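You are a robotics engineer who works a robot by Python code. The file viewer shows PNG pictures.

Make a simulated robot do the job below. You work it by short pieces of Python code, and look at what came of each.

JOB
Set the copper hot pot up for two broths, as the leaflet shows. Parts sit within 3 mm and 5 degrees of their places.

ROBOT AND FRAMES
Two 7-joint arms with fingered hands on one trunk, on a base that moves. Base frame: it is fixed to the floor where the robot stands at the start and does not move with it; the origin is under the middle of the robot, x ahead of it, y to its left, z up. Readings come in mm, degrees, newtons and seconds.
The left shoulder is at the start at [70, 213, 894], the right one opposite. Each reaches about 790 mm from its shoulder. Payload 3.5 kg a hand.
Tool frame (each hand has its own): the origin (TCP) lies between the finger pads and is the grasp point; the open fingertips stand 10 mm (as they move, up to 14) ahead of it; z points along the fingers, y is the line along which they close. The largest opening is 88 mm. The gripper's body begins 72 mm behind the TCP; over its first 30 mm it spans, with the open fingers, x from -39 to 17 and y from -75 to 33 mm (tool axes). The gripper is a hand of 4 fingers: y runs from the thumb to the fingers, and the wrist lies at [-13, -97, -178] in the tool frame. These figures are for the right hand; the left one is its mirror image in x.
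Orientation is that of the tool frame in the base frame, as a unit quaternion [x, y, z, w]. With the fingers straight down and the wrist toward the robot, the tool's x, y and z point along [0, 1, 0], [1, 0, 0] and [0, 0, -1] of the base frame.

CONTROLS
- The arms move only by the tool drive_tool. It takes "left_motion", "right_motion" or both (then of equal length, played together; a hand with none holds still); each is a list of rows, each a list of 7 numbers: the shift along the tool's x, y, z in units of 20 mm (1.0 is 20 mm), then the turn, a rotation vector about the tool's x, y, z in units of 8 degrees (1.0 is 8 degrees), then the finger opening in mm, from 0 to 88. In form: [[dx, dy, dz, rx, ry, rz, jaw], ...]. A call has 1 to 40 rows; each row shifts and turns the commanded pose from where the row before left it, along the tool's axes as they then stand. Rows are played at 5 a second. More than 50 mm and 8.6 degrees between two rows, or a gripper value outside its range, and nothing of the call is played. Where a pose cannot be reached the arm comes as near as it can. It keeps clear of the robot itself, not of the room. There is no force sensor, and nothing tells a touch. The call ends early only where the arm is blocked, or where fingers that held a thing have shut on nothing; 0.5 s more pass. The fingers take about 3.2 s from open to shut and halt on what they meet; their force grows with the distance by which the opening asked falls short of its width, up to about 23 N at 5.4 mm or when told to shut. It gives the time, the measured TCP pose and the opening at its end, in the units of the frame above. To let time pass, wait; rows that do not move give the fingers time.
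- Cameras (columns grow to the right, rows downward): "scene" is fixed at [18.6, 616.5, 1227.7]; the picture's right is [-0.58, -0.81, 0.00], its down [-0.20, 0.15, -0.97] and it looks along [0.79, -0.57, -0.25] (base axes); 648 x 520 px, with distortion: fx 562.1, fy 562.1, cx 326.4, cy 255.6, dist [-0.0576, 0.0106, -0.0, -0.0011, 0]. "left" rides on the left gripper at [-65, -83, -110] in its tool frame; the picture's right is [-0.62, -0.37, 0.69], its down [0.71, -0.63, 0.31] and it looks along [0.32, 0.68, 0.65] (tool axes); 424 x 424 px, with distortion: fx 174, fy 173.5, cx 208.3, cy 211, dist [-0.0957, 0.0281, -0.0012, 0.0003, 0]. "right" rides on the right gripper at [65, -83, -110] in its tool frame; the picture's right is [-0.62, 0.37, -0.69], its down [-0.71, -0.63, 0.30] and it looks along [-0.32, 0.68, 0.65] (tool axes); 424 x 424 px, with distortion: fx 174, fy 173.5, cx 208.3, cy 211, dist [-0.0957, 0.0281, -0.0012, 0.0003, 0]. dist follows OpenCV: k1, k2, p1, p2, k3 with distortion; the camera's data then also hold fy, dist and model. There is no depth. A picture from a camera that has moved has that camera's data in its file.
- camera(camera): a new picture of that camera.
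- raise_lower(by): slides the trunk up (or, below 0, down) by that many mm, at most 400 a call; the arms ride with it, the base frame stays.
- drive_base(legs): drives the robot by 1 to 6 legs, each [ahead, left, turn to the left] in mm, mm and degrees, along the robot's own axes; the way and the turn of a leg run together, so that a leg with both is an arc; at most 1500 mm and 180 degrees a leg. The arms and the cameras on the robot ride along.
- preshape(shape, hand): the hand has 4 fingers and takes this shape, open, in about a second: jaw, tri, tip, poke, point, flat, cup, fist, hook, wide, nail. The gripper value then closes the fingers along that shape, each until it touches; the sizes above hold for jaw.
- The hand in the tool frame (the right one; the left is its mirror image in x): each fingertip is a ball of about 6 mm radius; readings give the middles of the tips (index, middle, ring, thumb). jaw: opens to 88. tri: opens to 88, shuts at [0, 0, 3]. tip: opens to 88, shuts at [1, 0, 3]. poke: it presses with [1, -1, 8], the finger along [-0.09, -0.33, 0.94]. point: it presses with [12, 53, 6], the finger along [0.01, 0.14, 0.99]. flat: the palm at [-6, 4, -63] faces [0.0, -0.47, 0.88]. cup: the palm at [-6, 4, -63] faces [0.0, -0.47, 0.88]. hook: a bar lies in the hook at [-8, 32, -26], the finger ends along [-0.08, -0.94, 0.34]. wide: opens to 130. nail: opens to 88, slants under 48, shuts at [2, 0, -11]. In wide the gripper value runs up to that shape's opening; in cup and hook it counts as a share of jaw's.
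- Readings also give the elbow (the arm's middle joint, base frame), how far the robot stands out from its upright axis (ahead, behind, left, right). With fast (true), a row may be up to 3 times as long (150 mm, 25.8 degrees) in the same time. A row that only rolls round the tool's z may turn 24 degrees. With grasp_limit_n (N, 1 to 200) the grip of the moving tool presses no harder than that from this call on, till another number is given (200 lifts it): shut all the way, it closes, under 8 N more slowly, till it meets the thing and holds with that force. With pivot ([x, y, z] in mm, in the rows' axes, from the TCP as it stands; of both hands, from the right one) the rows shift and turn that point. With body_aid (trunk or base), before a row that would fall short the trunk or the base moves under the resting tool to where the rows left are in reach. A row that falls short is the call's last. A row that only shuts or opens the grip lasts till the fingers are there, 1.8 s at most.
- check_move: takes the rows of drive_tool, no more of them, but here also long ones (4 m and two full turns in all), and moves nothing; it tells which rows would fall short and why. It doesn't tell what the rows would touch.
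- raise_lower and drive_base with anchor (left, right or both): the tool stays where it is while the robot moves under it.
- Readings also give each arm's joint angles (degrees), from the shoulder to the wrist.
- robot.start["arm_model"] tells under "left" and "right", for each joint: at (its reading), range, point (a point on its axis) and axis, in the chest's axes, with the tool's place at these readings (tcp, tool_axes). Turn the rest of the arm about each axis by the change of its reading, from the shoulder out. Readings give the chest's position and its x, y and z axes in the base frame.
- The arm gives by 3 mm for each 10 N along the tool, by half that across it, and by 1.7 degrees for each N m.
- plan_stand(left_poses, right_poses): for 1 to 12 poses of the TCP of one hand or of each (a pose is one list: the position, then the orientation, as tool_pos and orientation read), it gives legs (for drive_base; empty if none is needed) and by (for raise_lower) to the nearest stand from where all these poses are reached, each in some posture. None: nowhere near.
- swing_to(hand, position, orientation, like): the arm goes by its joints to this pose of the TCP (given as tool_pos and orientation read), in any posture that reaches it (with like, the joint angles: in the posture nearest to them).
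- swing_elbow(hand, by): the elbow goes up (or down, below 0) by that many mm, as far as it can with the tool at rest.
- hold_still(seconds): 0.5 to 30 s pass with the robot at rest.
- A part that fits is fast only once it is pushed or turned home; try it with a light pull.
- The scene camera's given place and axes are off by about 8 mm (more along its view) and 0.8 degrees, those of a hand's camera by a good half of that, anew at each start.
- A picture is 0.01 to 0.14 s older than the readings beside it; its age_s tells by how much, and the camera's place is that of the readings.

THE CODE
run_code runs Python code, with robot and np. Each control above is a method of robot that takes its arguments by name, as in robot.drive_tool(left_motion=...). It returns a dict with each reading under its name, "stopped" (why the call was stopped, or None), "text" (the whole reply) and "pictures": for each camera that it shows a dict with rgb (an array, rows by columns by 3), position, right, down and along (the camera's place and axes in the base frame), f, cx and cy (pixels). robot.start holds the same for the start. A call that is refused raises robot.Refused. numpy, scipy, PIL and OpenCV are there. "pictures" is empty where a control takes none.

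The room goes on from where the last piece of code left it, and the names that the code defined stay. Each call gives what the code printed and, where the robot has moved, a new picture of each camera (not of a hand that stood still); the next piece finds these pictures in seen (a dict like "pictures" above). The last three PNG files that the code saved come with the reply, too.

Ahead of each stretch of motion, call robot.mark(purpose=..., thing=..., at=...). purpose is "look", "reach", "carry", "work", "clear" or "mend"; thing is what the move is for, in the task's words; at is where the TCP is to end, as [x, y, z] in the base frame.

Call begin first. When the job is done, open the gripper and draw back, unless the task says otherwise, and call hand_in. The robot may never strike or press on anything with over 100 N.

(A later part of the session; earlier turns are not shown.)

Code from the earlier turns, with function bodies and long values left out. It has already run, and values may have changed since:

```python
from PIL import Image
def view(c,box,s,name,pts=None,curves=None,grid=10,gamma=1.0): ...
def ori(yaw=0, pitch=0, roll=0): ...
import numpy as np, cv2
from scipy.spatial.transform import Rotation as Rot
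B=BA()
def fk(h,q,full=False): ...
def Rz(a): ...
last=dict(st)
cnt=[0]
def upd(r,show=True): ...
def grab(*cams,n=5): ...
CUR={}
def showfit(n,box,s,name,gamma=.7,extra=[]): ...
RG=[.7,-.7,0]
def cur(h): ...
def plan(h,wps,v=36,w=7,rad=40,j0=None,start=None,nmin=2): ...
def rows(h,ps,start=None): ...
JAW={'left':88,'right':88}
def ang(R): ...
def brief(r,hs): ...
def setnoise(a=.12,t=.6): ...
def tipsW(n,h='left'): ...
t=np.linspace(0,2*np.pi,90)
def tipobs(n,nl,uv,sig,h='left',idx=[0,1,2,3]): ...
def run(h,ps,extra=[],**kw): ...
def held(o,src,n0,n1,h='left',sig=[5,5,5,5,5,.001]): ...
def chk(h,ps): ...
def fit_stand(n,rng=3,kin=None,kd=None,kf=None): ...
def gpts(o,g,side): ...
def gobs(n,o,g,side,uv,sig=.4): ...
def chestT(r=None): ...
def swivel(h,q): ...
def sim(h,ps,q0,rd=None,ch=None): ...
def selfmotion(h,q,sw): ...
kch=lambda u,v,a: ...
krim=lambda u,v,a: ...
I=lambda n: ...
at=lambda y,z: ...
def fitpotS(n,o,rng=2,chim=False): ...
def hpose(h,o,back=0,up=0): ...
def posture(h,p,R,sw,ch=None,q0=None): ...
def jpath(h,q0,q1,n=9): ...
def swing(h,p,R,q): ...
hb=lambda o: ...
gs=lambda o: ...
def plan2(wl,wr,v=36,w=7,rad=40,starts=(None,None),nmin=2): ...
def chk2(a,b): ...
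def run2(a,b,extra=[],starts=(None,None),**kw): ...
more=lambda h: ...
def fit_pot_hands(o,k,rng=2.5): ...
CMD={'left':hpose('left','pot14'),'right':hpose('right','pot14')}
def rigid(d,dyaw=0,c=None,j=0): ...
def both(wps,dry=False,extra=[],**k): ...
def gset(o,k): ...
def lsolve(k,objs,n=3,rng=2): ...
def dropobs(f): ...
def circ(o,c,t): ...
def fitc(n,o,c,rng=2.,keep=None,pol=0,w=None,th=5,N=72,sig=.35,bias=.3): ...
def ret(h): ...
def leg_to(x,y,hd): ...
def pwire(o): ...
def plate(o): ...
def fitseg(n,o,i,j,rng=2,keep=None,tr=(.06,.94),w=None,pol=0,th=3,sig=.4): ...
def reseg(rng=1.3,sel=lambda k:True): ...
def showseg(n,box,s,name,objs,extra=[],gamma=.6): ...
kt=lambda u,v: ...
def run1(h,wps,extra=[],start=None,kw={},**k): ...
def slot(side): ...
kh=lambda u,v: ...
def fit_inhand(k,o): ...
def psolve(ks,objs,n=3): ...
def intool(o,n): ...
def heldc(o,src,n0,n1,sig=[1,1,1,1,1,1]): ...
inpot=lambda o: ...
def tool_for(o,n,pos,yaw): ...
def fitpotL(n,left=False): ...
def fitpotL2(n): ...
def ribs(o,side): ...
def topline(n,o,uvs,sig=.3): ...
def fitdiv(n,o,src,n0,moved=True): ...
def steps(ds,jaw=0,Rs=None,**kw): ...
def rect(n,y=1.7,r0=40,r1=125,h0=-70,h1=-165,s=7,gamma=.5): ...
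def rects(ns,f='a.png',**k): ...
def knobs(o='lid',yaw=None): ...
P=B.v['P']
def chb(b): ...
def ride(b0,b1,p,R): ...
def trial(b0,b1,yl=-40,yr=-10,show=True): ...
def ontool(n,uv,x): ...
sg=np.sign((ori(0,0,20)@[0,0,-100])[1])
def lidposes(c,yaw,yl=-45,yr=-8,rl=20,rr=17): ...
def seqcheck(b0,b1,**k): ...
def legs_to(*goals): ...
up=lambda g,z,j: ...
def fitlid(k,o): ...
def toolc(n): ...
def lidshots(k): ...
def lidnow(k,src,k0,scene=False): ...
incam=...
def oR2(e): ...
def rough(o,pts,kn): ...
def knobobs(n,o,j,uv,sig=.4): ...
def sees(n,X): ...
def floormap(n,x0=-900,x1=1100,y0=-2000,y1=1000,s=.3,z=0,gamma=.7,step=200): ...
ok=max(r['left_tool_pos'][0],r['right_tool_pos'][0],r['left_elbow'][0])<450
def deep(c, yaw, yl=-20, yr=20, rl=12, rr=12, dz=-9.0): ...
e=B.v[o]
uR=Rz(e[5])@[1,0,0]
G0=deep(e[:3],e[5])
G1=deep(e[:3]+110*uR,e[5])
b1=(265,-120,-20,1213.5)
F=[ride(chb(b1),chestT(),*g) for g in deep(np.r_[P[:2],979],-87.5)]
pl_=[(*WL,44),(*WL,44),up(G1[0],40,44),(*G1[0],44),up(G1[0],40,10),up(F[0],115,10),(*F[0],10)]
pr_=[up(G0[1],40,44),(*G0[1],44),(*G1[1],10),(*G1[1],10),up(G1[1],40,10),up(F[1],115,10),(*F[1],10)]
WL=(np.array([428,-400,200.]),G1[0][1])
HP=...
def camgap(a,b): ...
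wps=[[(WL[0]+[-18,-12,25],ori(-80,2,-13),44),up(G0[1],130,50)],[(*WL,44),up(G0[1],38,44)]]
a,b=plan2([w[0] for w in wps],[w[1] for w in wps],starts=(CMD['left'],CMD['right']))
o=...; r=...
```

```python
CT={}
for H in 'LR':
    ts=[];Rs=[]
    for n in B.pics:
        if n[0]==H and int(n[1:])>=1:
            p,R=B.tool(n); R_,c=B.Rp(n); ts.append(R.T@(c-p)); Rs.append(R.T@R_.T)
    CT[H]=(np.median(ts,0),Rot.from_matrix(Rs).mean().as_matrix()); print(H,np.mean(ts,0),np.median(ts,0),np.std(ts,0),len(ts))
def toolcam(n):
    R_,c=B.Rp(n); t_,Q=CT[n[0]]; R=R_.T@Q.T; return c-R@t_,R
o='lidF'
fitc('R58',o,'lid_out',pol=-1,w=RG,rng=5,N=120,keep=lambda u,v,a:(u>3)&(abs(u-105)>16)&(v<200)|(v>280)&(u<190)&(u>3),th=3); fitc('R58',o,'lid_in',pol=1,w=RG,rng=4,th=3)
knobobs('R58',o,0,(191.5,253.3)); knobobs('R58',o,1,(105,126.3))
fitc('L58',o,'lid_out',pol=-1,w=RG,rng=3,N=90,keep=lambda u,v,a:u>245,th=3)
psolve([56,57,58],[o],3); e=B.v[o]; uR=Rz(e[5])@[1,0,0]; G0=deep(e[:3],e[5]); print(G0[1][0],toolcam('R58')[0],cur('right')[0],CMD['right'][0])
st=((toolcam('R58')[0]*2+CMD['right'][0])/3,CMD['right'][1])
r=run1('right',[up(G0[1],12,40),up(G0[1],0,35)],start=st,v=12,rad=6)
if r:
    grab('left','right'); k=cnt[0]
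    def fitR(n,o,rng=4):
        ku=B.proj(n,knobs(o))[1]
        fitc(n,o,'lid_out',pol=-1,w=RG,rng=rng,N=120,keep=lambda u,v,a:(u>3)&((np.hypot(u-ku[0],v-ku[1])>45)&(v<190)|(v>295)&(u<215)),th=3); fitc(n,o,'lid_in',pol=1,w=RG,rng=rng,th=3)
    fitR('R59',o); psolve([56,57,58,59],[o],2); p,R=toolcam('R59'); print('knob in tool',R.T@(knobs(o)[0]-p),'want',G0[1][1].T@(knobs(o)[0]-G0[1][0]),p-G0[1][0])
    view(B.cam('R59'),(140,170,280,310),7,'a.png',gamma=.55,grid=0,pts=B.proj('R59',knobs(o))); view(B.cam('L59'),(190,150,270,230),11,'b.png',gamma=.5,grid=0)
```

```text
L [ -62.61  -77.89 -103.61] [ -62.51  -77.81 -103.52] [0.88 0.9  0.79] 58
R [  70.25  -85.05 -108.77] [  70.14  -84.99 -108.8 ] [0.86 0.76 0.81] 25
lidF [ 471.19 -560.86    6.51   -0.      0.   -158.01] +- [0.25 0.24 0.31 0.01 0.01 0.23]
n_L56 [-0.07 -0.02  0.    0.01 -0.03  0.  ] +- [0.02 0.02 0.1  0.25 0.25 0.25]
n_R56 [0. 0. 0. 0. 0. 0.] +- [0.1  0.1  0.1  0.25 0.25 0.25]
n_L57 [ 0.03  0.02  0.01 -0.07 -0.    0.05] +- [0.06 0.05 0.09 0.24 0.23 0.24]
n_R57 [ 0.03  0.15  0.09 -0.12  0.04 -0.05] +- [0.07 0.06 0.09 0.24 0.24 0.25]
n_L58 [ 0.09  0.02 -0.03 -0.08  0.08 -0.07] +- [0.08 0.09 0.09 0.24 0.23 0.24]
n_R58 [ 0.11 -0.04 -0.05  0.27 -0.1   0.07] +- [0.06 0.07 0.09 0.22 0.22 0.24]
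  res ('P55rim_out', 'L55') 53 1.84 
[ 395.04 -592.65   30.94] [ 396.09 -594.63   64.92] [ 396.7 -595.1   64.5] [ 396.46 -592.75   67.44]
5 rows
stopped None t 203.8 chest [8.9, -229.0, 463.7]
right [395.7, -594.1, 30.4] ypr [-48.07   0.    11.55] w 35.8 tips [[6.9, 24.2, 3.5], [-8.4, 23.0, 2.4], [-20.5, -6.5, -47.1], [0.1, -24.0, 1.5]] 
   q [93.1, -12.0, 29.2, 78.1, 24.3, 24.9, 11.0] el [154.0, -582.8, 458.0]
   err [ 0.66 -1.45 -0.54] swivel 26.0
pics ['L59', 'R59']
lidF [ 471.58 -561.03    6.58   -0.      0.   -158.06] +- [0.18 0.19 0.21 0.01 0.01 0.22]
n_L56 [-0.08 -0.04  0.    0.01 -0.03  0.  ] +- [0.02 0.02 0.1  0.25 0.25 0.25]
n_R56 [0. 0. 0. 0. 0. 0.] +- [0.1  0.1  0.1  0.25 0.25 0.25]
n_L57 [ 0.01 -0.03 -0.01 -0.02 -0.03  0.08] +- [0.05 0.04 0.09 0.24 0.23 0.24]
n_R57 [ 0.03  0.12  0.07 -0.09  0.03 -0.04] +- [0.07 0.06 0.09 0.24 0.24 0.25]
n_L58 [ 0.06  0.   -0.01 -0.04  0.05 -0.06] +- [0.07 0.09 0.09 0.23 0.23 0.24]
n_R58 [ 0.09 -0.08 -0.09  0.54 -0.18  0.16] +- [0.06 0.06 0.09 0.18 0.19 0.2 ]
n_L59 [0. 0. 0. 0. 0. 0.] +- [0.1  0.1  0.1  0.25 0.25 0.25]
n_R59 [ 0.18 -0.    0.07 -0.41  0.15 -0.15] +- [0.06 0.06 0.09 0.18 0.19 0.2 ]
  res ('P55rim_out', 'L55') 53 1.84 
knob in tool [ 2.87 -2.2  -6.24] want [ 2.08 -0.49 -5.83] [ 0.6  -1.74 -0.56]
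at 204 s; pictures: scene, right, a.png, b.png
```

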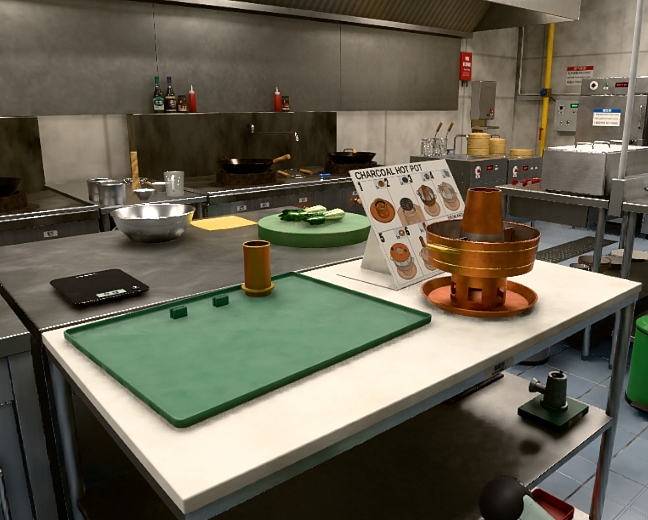

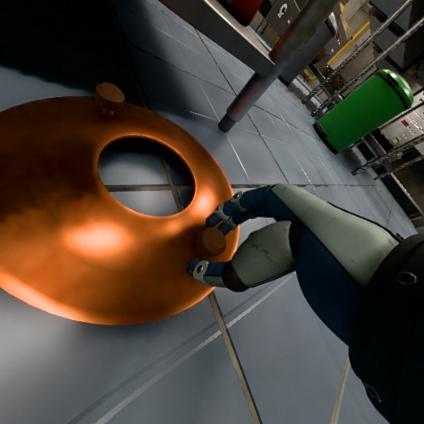

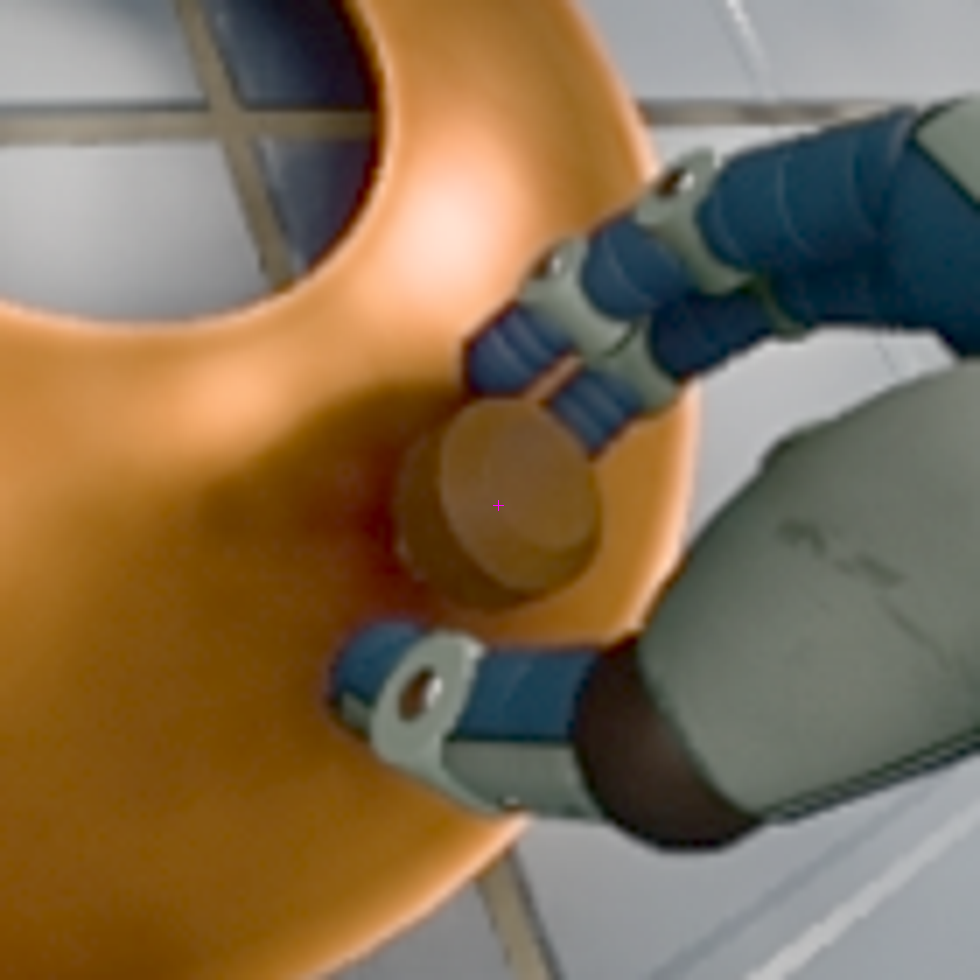

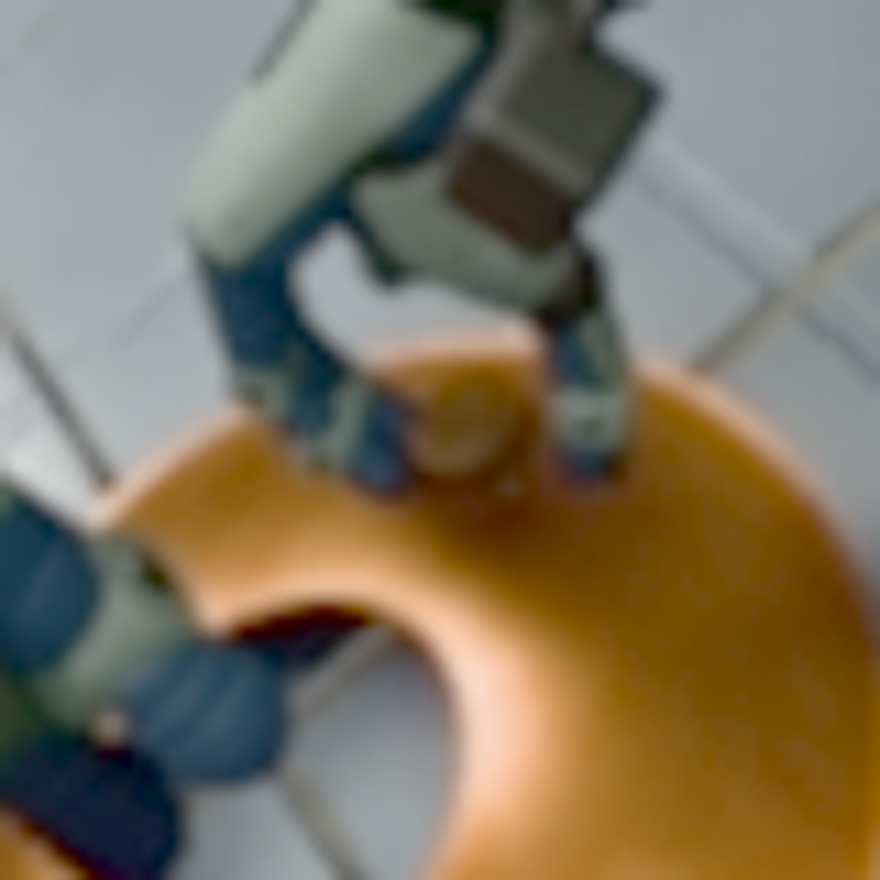

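```python
p,R=CMD['right']
r=run1('right',[(p+R@[1.5,-1.2,0],R,28)],extra=[0],nmin=1)
grab('left','right'); k=cnt[0]
def lidR(k,src,sig=[4,4,3,3,3,4],kuv=None):
    o='lid%d'%k; B.add(o,B.v[src].copy() if isinstance(src,str) else src,sig); fitR('R%d'%k,o,6); psolve([k],[o],3)
    if kuv is not None: knobobs('R%d'%k,o,1,kuv); psolve([k],[o],1)
    p,R=toolcam('R%d'%k); print('knob in tool',R.T@(knobs(o)[0]-p)); return o
o=lidR(k,'lidF')
view(B.cam('R%d'%k),(140,170,280,310),7,'a.png',gamma=.55,grid=0,pts=B.proj('R%d'%k,knobs(o))); view(B.cam('L%d'%k),(190,150,270,230),11,'b.png',gamma=.5,grid=0); showfit('R%d'%k,(0,70,260,340),3.6,'c.png',extra=[knobs(o)])
```

```text
2 rows
stopped None t 205.2 chest [8.6, -229.5, 464.6]
right [396.3, -591.7, 30.3] ypr [-48.07  -0.09  11.96] w 18.4 tips [[7.2, 13.9, 2.8], [-7.7, 12.7, 1.3], [-21.3, -6.7, -52.9], [-0.2, -11.2, 1.0]] 
   q [93.0, -12.0, 29.3, 78.2, 24.1, 25.1, 11.1] el [154.0, -582.8, 458.0]
   err [ 0.97 -0.92 -0.96] swivel 26.0
pics ['L60', 'R60']
lid60 [ 472.7  -562.51    6.95   -0.1     0.1  -158.06] +- [0.28 0.29 0.35 0.13 0.14 4.  ]
n_L60 [0. 0. 0. 0. 0. 0.] +- [0.1  0.1  0.1  0.25 0.25 0.25]
n_R60 [ 0.    0.    0.   -0.    0.01 -0.  ] +- [0.1  0.1  0.1  0.25 0.25 0.25]
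  res ('P55rim_out', 'L55') 53 1.84 
knob in tool [ 0.73  1.14 -7.37]
at 205 s; pictures: scene, right, a.png, b.png, c.png
```

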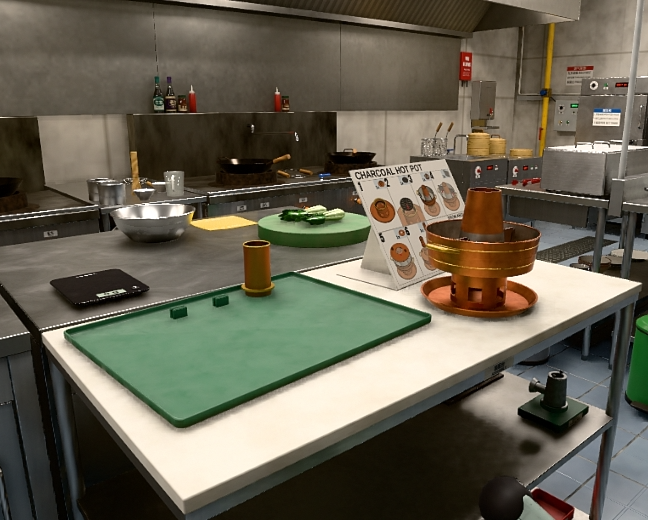

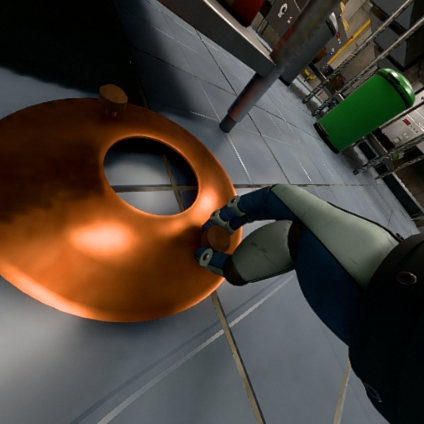

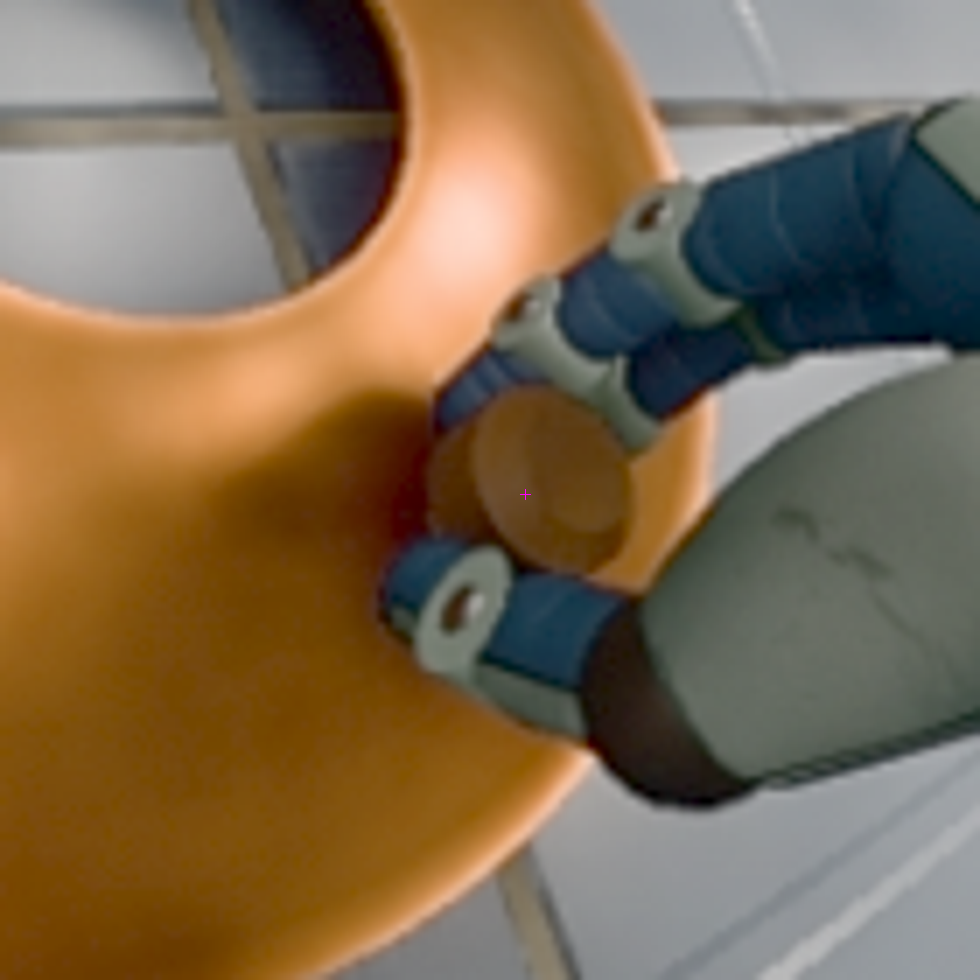

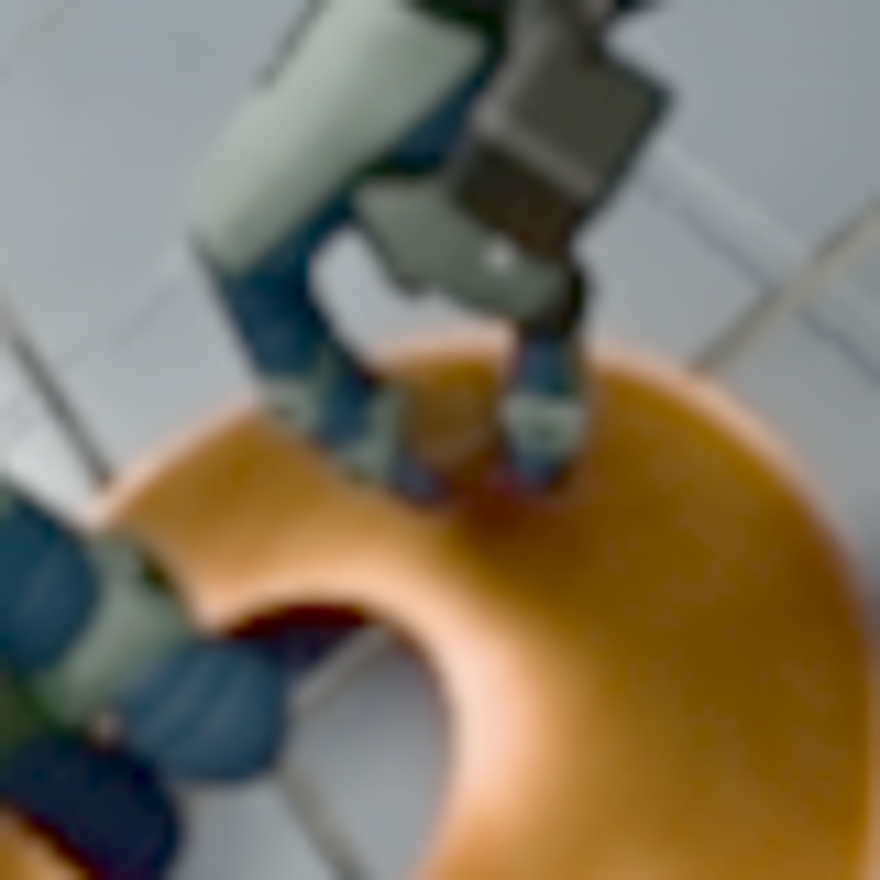

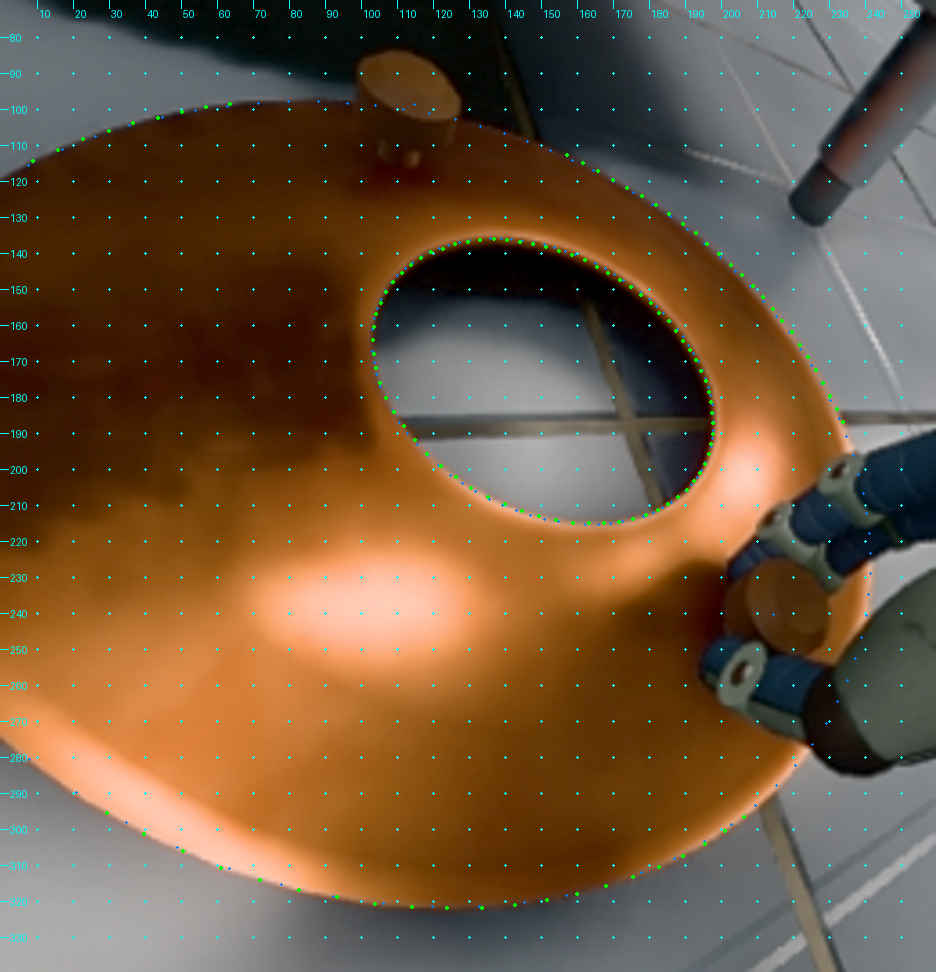

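```python
e=B.v['lid60']; G1=deep(e[:3]+110*uR,e[5]); p,R=CMD['right']
wps=[[(G1[0][0]+[0,55,105],G1[0][1],44),(p+72*uR+[0,0,1.5],R,0)],[up(G1[0],42,44),(p+110*uR+[0,0,1.],R,0)]]
a,b=plan2([w[0] for w in wps],[w[1] for w in wps],starts=(CMD['left'],CMD['right']),v=26); print(camgap(a,b))
r=both(wps,v=26)
if r:
    grab('left','right'); k=cnt[0]; o=lidR(k,e+np.r_[110*uR,0,0,0])
    for n,f in(('L%d'%k,'a.png'),('R%d'%k,'b.png')):
        view(B.cam(n),(140,70,424,354) if n[0]=='L' else (0,70,284,354),3.6,f,pts=B.proj(n,knobs(o)),curves=[circ(o,c,t) for c in('lid_out','lid_in')],gamma=.55); print(B.proj(n,knobs(o)))
```

```text
[66, 70, 79, 87, 100, 116, 116, 116, 111, 109, 110]
11 every row is in reach
11 rows
stopped None t 207.9 chest [8.4, -230.0, 464.6]
left [446.7, -572.4, 73.0] ypr [-88.16   0.03 -12.17] w 42.8 tips [[-6.8, 27.3, 2.9], [6.6, 27.5, 3.4], [21.1, -6.1, -47.4], [0.3, -28.7, 2.5]] 
   q [95.8, 19.7, 31.7, 78.2, -4.1, -7.6, -56.0] el [466.1, -280.7, 470.8]
right [293.7, -631.4, 32.1] ypr [-48.08  -0.16  12.1 ] w 18.7 tips [[8.6, 14.2, 3.0], [-7.7, 12.7, 1.3], [-20.4, -3.0, -55.3], [1.1, -11.6, 1.4]] 
   q [99.1, -0.2, 19.8, 99.2, 11.0, 37.6, 5.9] el [109.0, -634.5, 484.0]
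   err [-0.91  1.37 -0.39] [ 0.37  0.58 -0.16]
pics ['L61', 'R61']
lid61 [ 369.57 -600.45    8.22   -0.37    0.29 -158.06] +- [0.28 0.29 0.35 0.13 0.14 4.  ]
n_L61 [0. 0. 0. 0. 0. 0.] +- [0.1  0.1  0.1  0.25 0.25 0.25]
n_R61 [-0.    0.   -0.    0.   -0.01 -0.01] +- [0.1  0.1  0.1  0.25 0.25 0.25]
  res ('P55rim_out', 'L55') 53 1.84 
knob in tool [ 1.68 -1.63 -7.57]
[[324.65 125.52]
 [235.61 257.08]]
[[212.97 241.9 ]
 [111.86  99.13]]
at 208 s; pictures: scene, right, left, a.png, b.png
```

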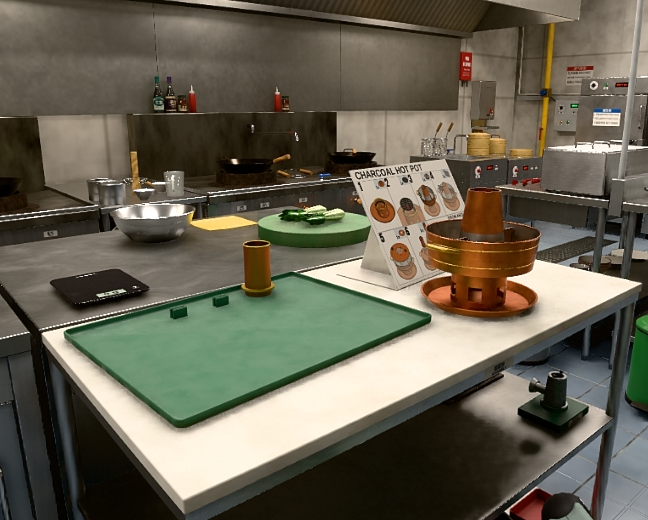

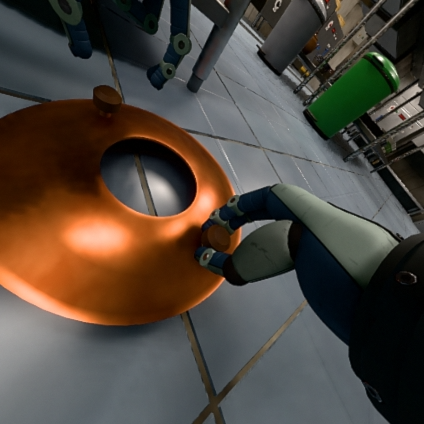

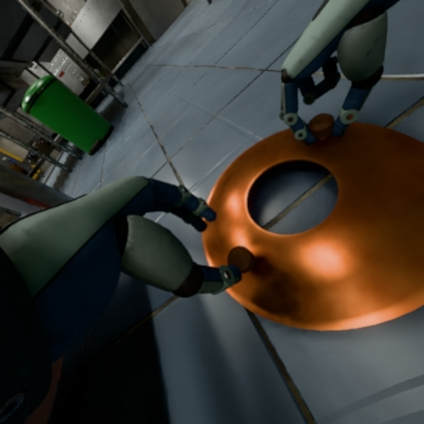

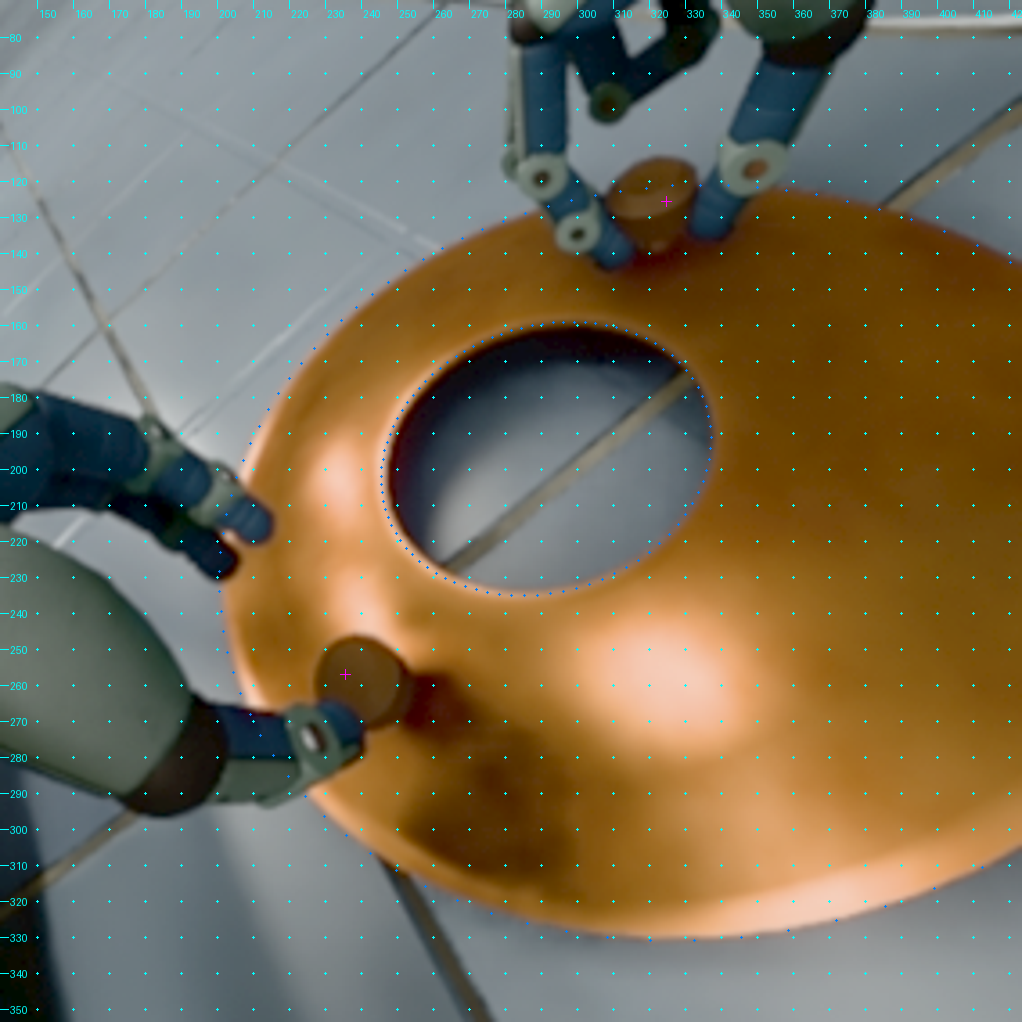

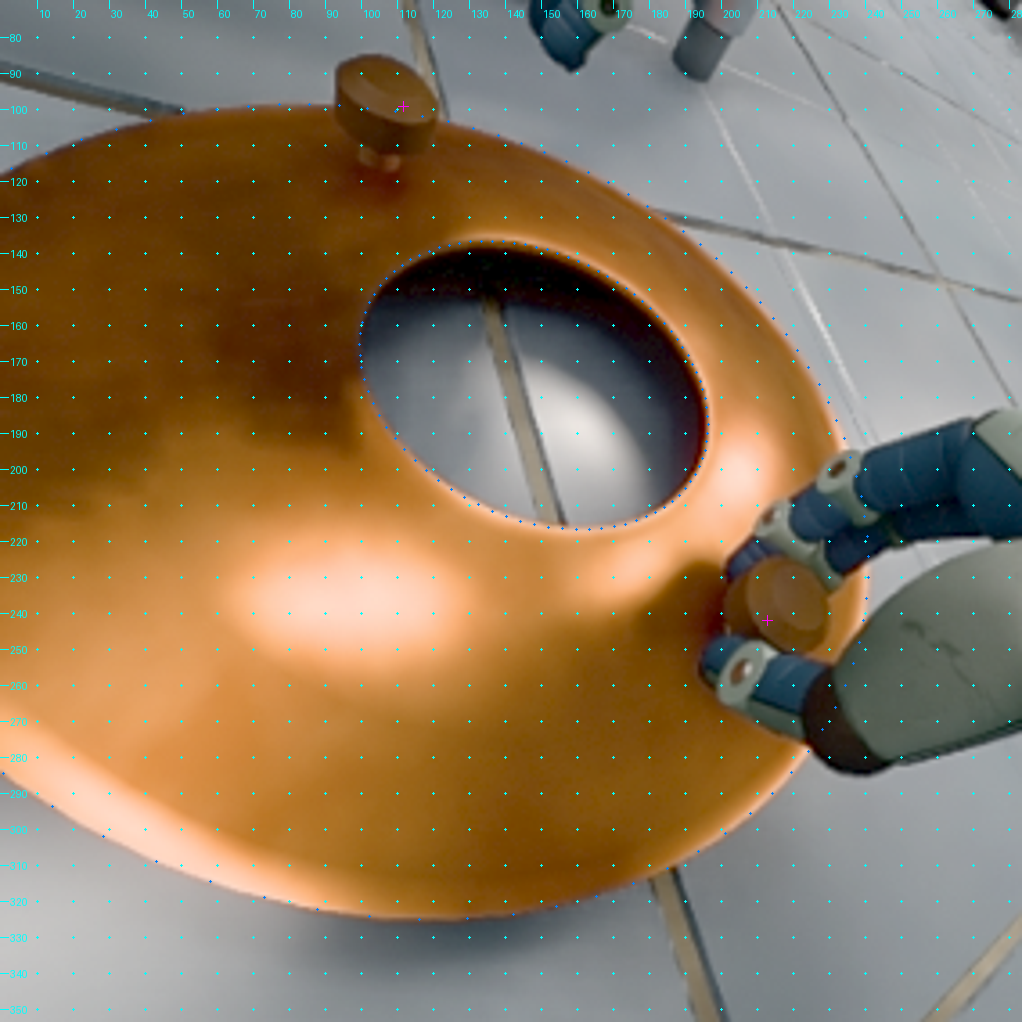

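```python
for key in [q for q in CUR if q[1]=='P55']:
    CUR.pop(key); B.obs.pop((key[1]+key[2],key[0]),None)
def fitL(n,o,rng=4):
    ku=B.proj(n,knobs(o))[0]
    fitc(n,o,'lid_out',pol=-1,w=RG,rng=rng,N=120,keep=lambda u,v,a:(u<420)&((np.hypot(u-ku[0],v-ku[1])>45)&(v<190)|(v>295)&(u>240)),th=3); fitc(n,o,'lid_in',pol=1,w=RG,rng=rng,th=3)
o='lid61'; fitL('L61',o); knobobs('L61',o,0,(321,125.5),.7); knobobs('L61',o,1,(240.5,259.3)); knobobs('R61',o,0,(215.5,238.8),.7); knobobs('R61',o,1,(106.8,98.8)); psolve([61],[o],3)
e=B.v[o]; kl=knobs(o)[1]; RL=ori(e[5]+90-20,0,sg*12); gl=kl+[0,0,-9.5]-RL@[.5,0,3]; print(kl,gl,toolcam('L61')[0],cur('left')[0],CMD['left'][0])
p,R=toolcam('R61'); print('right knob in tool',R.T@(knobs(o)[0]-p))
st=((toolcam('L61')[0]*3+CMD['left'][0])/4,CMD['left'][1])
r=run1('left',[(gl+[0,0,14],RL,40),(gl,RL,34)],start=st,v=12,rad=6)
if r:
    grab('left','right'); k=cnt[0]
    def lidLR(k,src,sig=[3,3,3,2,2,.5],show=True):
        o='lid%d'%k
        if isinstance(src,str): B.add(o,B.v[src].copy(),sig)
        else: heldc(o,'lid%d'%src,'R%d'%src,'R%d'%k,sig)
        fitR('R%d'%k,o,5); fitL('L%d'%k,o,5); psolve([k],[o],3)
        for H,j in(('L',1),('R',0)): p,R=toolcam(H+str(k)); print(H,'knob in tool',R.T@(knobs(o)[j]-p))
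        if show:
            for n,f in(('L%d'%k,'a.png'),('R%d'%k,'b.png')):
                view(B.cam(n),(160,60,400,300) if n[0]=='L' else (30,50,270,290),4,f,pts=B.proj(n,knobs(o)),curves=[circ(o,c,t) for c in('lid_out','lid_in')],gamma=.55,grid=0)
        return o
    o=lidLR(k,'lid61')
```

```text
lid61 [ 369.13 -600.46    8.01   -0.45    0.36 -154.71] +- [0.2  0.21 0.23 0.09 0.08 0.19]
n_L61 [ 0.03 -0.06  0.02  0.37  0.04  0.14] +- [0.08 0.07 0.09 0.2  0.2  0.21]
n_R61 [-0.05  0.08  0.02 -0.37 -0.05 -0.14] +- [0.08 0.08 0.09 0.2  0.2  0.21]
[ 443.64 -565.1    37.78] [ 443.77 -565.09   31.31] [ 446.69 -573.56   73.97] [ 446.7 -572.4   73. ] [ 447.61 -573.77   73.39]
right knob in tool [ 0.22  2.86 -7.97]
6 rows
stopped None t 209.6 chest [9.6, -229.6, 465.4]
left [443.4, -564.7, 30.9] ypr [-84.86   0.38 -11.96] w 34.4 tips [[-6.9, 21.6, 2.8], [7.8, 22.3, 3.8], [21.0, -6.0, -46.0], [-0.3, -23.3, 1.6]] 
   q [88.8, 19.9, 33.0, 75.5, -5.2, -2.9, -57.0] el [467.9, -281.4, 437.3]
   err [-0.37  0.39 -0.41] swivel 41.0
pics ['L62', 'R62']
lid62 [ 369.28 -600.06    7.91   -0.27    0.44 -154.71] +- [0.19 0.21 0.22 0.1  0.08 0.5 ]
n_L62 [-0.05 -0.04  0.04  0.22 -0.08  0.09] +- [0.09 0.07 0.09 0.19 0.2  0.21]
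n_R62 [ 0.03  0.07  0.04 -0.22  0.08 -0.09] +- [0.08 0.08 0.09 0.19 0.2  0.21]
L knob in tool [-0.99  0.68 -5.63]
R knob in tool [ 0.27  2.98 -7.91]
at 210 s; pictures: scene, left, a.png, b.png
```

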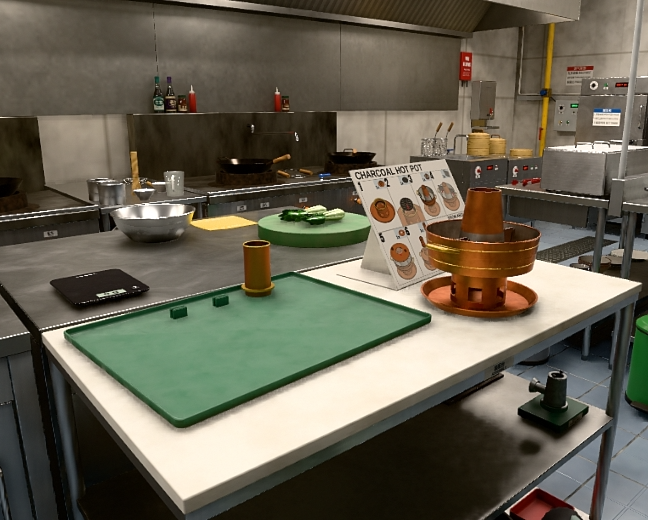

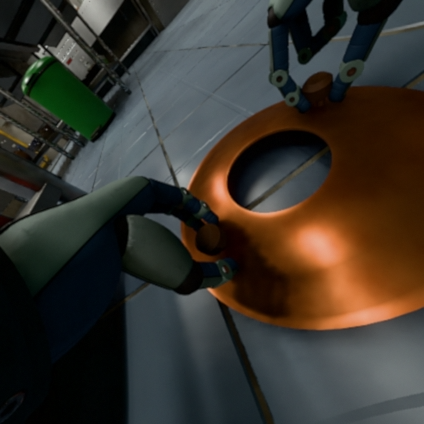

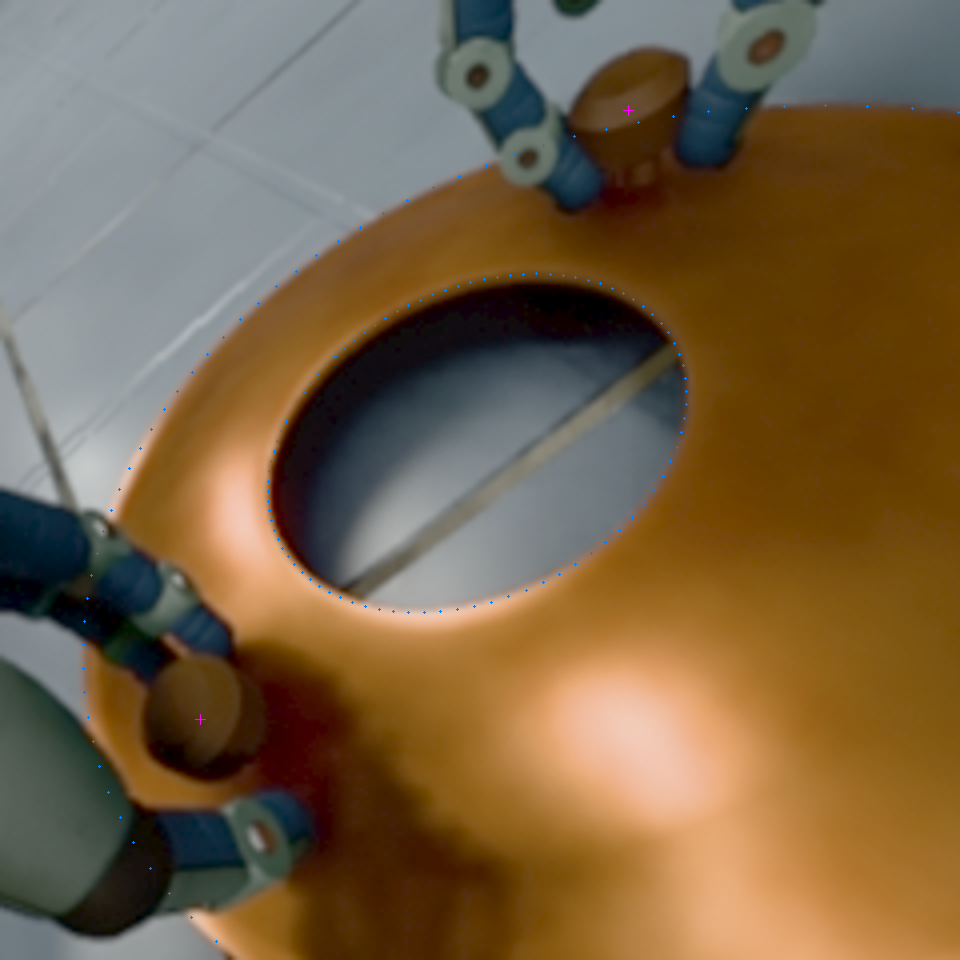

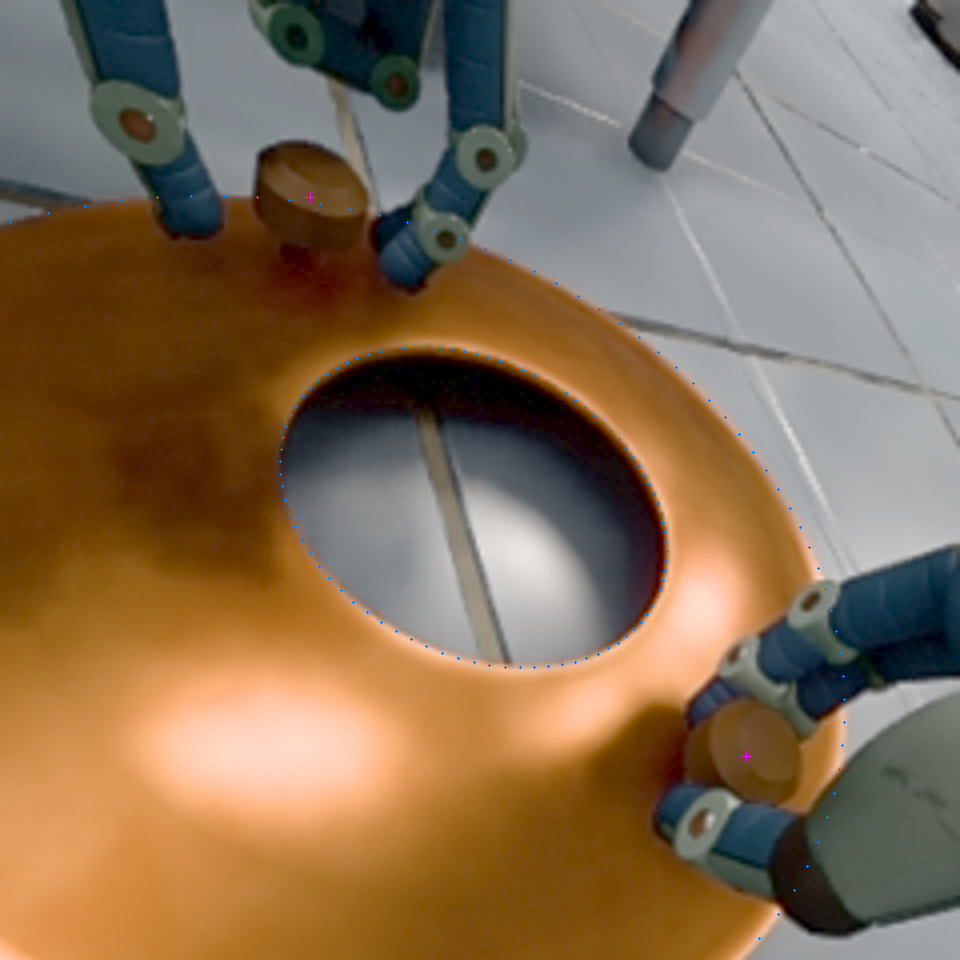

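```python
p,R=CMD['left']
r=run1('left',[(p+R@[-.3,-.5,0]-[0,0,1.8],R,27)],extra=[0],nmin=1)
grab('left','right'); k=cnt[0]; o=lidLR(k,'lid62',show=False); incam(k)
r=both([rigid([0,0,20])],v=9)
grab('left','right'); k=cnt[0]; o=lidLR(k,k-1,show=False); incam(k)
r=upd(robot.hold_still(seconds=5),False); brief(r,['left','right'])
grab('left','right'); k=cnt[0]; o=lidLR(k,k-1); incam(k)
```

```text
2 rows
stopped None t 210.7 chest [9.6, -229.6, 465.4]
left [444.1, -564.3, 29.1] ypr [-84.64   0.59 -12.1 ] w 18.4 tips [[-7.6, 15.0, 1.3], [8.1, 10.8, 1.2], [20.4, -6.3, -50.4], [-0.5, -10.1, 1.1]] 
   q [88.5, 20.1, 33.0, 75.4, -5.7, -2.7, -57.2] el [466.9, -278.6, 433.4]
   err [ 0.67  0.32 -0.48] swivel 41.0
pics ['L63', 'R63']
lid63 [ 369.31 -601.17    7.4    -0.03    0.5  -154.71] +- [0.19 0.21 0.21 0.1  0.08 0.5 ]
n_L63 [-0.02  0.06  0.02  0.16 -0.04  0.4 ] +- [0.09 0.07 0.09 0.19 0.2  0.21]
n_R63 [-0.05  0.1   0.02 -0.16  0.04 -0.39] +- [0.08 0.08 0.09 0.19 0.2  0.21]
L knob in tool [-2.51  2.75 -7.43]
R knob in tool [-0.13  3.92 -7.93]
L63 knob in cam [  0.18  19.87 137.58] centre in cam [ 65.28 -33.19 162.76]
R63 knob in cam [  7.35  23.67 149.68] centre in cam [-59.86 -27.37 173.44]
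5 every row is in reach
5 rows
stopped None t 212.3 chest [9.7, -229.7, 465.3]
left [443.7, -563.6, 50.0] ypr [-84.75   0.48 -12.09] w 12.7 tips [[-8.9, 14.6, 3.3], [6.5, 8.8, 2.0], [20.8, -3.6, -54.9], [0.1, -9.1, 0.5]] 
   q [92.1, 20.9, 32.8, 78.8, -4.4, -2.6, -56.4] el [471.4, -276.6, 453.5]
right [293.1, -633.2, 53.2] ypr [-48.09  -0.27  12.14] w 14.7 tips [[9.5, 12.6, 3.0], [-8.7, 10.3, 2.0], [-20.4, -3.0, -55.3], [1.9, -8.7, 0.9]] 
   q [102.8, 0.6, 20.6, 102.5, 12.1, 36.9, 6.7] el [107.5, -632.9, 504.3]
   err [0.27 1.02 0.42] [-0.23 -1.22  0.94]
pics ['L64', 'R64']
lid64 [ 366.74 -599.76   27.65    4.83    3.53 -154.82] +- [0.19 0.21 0.21 0.09 0.08 0.5 ]
n_L64 [ 0.04  0.1  -0.13 -0.3   0.47  0.1 ] +- [0.09 0.07 0.09 0.19 0.2  0.21]
n_R64 [-0.08 -0.07 -0.13  0.31 -0.47 -0.1 ] +- [0.08 0.08 0.09 0.19 0.2  0.21]
L knob in tool [-2.82  3.99 -7.57]
R knob in tool [-0.58  5.53 -8.01]
L64 knob in cam [ -0.17  18.81 138.22] centre in cam [ 66.09 -34.02 160.73]
R64 knob in cam [  8.28  22.94 150.87] centre in cam [-61.07 -25.89 173.06]
stopped None t 217.3 chest [9.7, -229.7, 465.3]
left [443.4, -563.6, 49.8] ypr [-84.72   0.14 -11.95] w 12.6 tips [[-7.2, 13.5, 2.8], [7.9, 8.1, 3.1], [20.8, -3.6, -54.9], [-0.5, -10.1, 0.5]] 
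   q [92.2, 20.7, 32.7, 78.8, -4.0, -2.7, -56.3] el [470.6, -279.1, 453.6]
right [292.0, -631.4, 51.8] ypr [-48.28  -0.    11.92] w 13.6 tips [[8.9, 12.3, 3.0], [-6.9, 12.2, 1.7], [-20.4, -3.0, -55.3], [1.9, -8.7, 0.9]] 
   q [102.6, 0.4, 20.8, 102.6, 12.7, 37.4, 7.1] el [108.5, -632.8, 505.8]
pics ['L65', 'R65']
lid65 [ 367.58 -599.64   27.7     4.4     3.24 -154.84] +- [0.19 0.21 0.21 0.09 0.08 0.5 ]
n_L65 [ 0.08 -0.02  0.01  0.22  0.01  0.16] +- [0.09 0.07 0.09 0.19 0.2  0.21]
n_R65 [-0.11  0.09  0.02 -0.22 -0.02 -0.16] +- [0.08 0.08 0.09 0.19 0.2  0.21]
L knob in tool [-1.85  3.2  -7.41]
R knob in tool [ 0.1   5.16 -7.81]
L65 knob in cam [ -0.38  20.05 138.12] centre in cam [ 65.61 -33.07 160.72]
R65 knob in cam [  7.59  22.75 150.52] centre in cam [-61.62 -26.29 172.72]
at 217 s; pictures: scene, right, left, a.png, b.png
```

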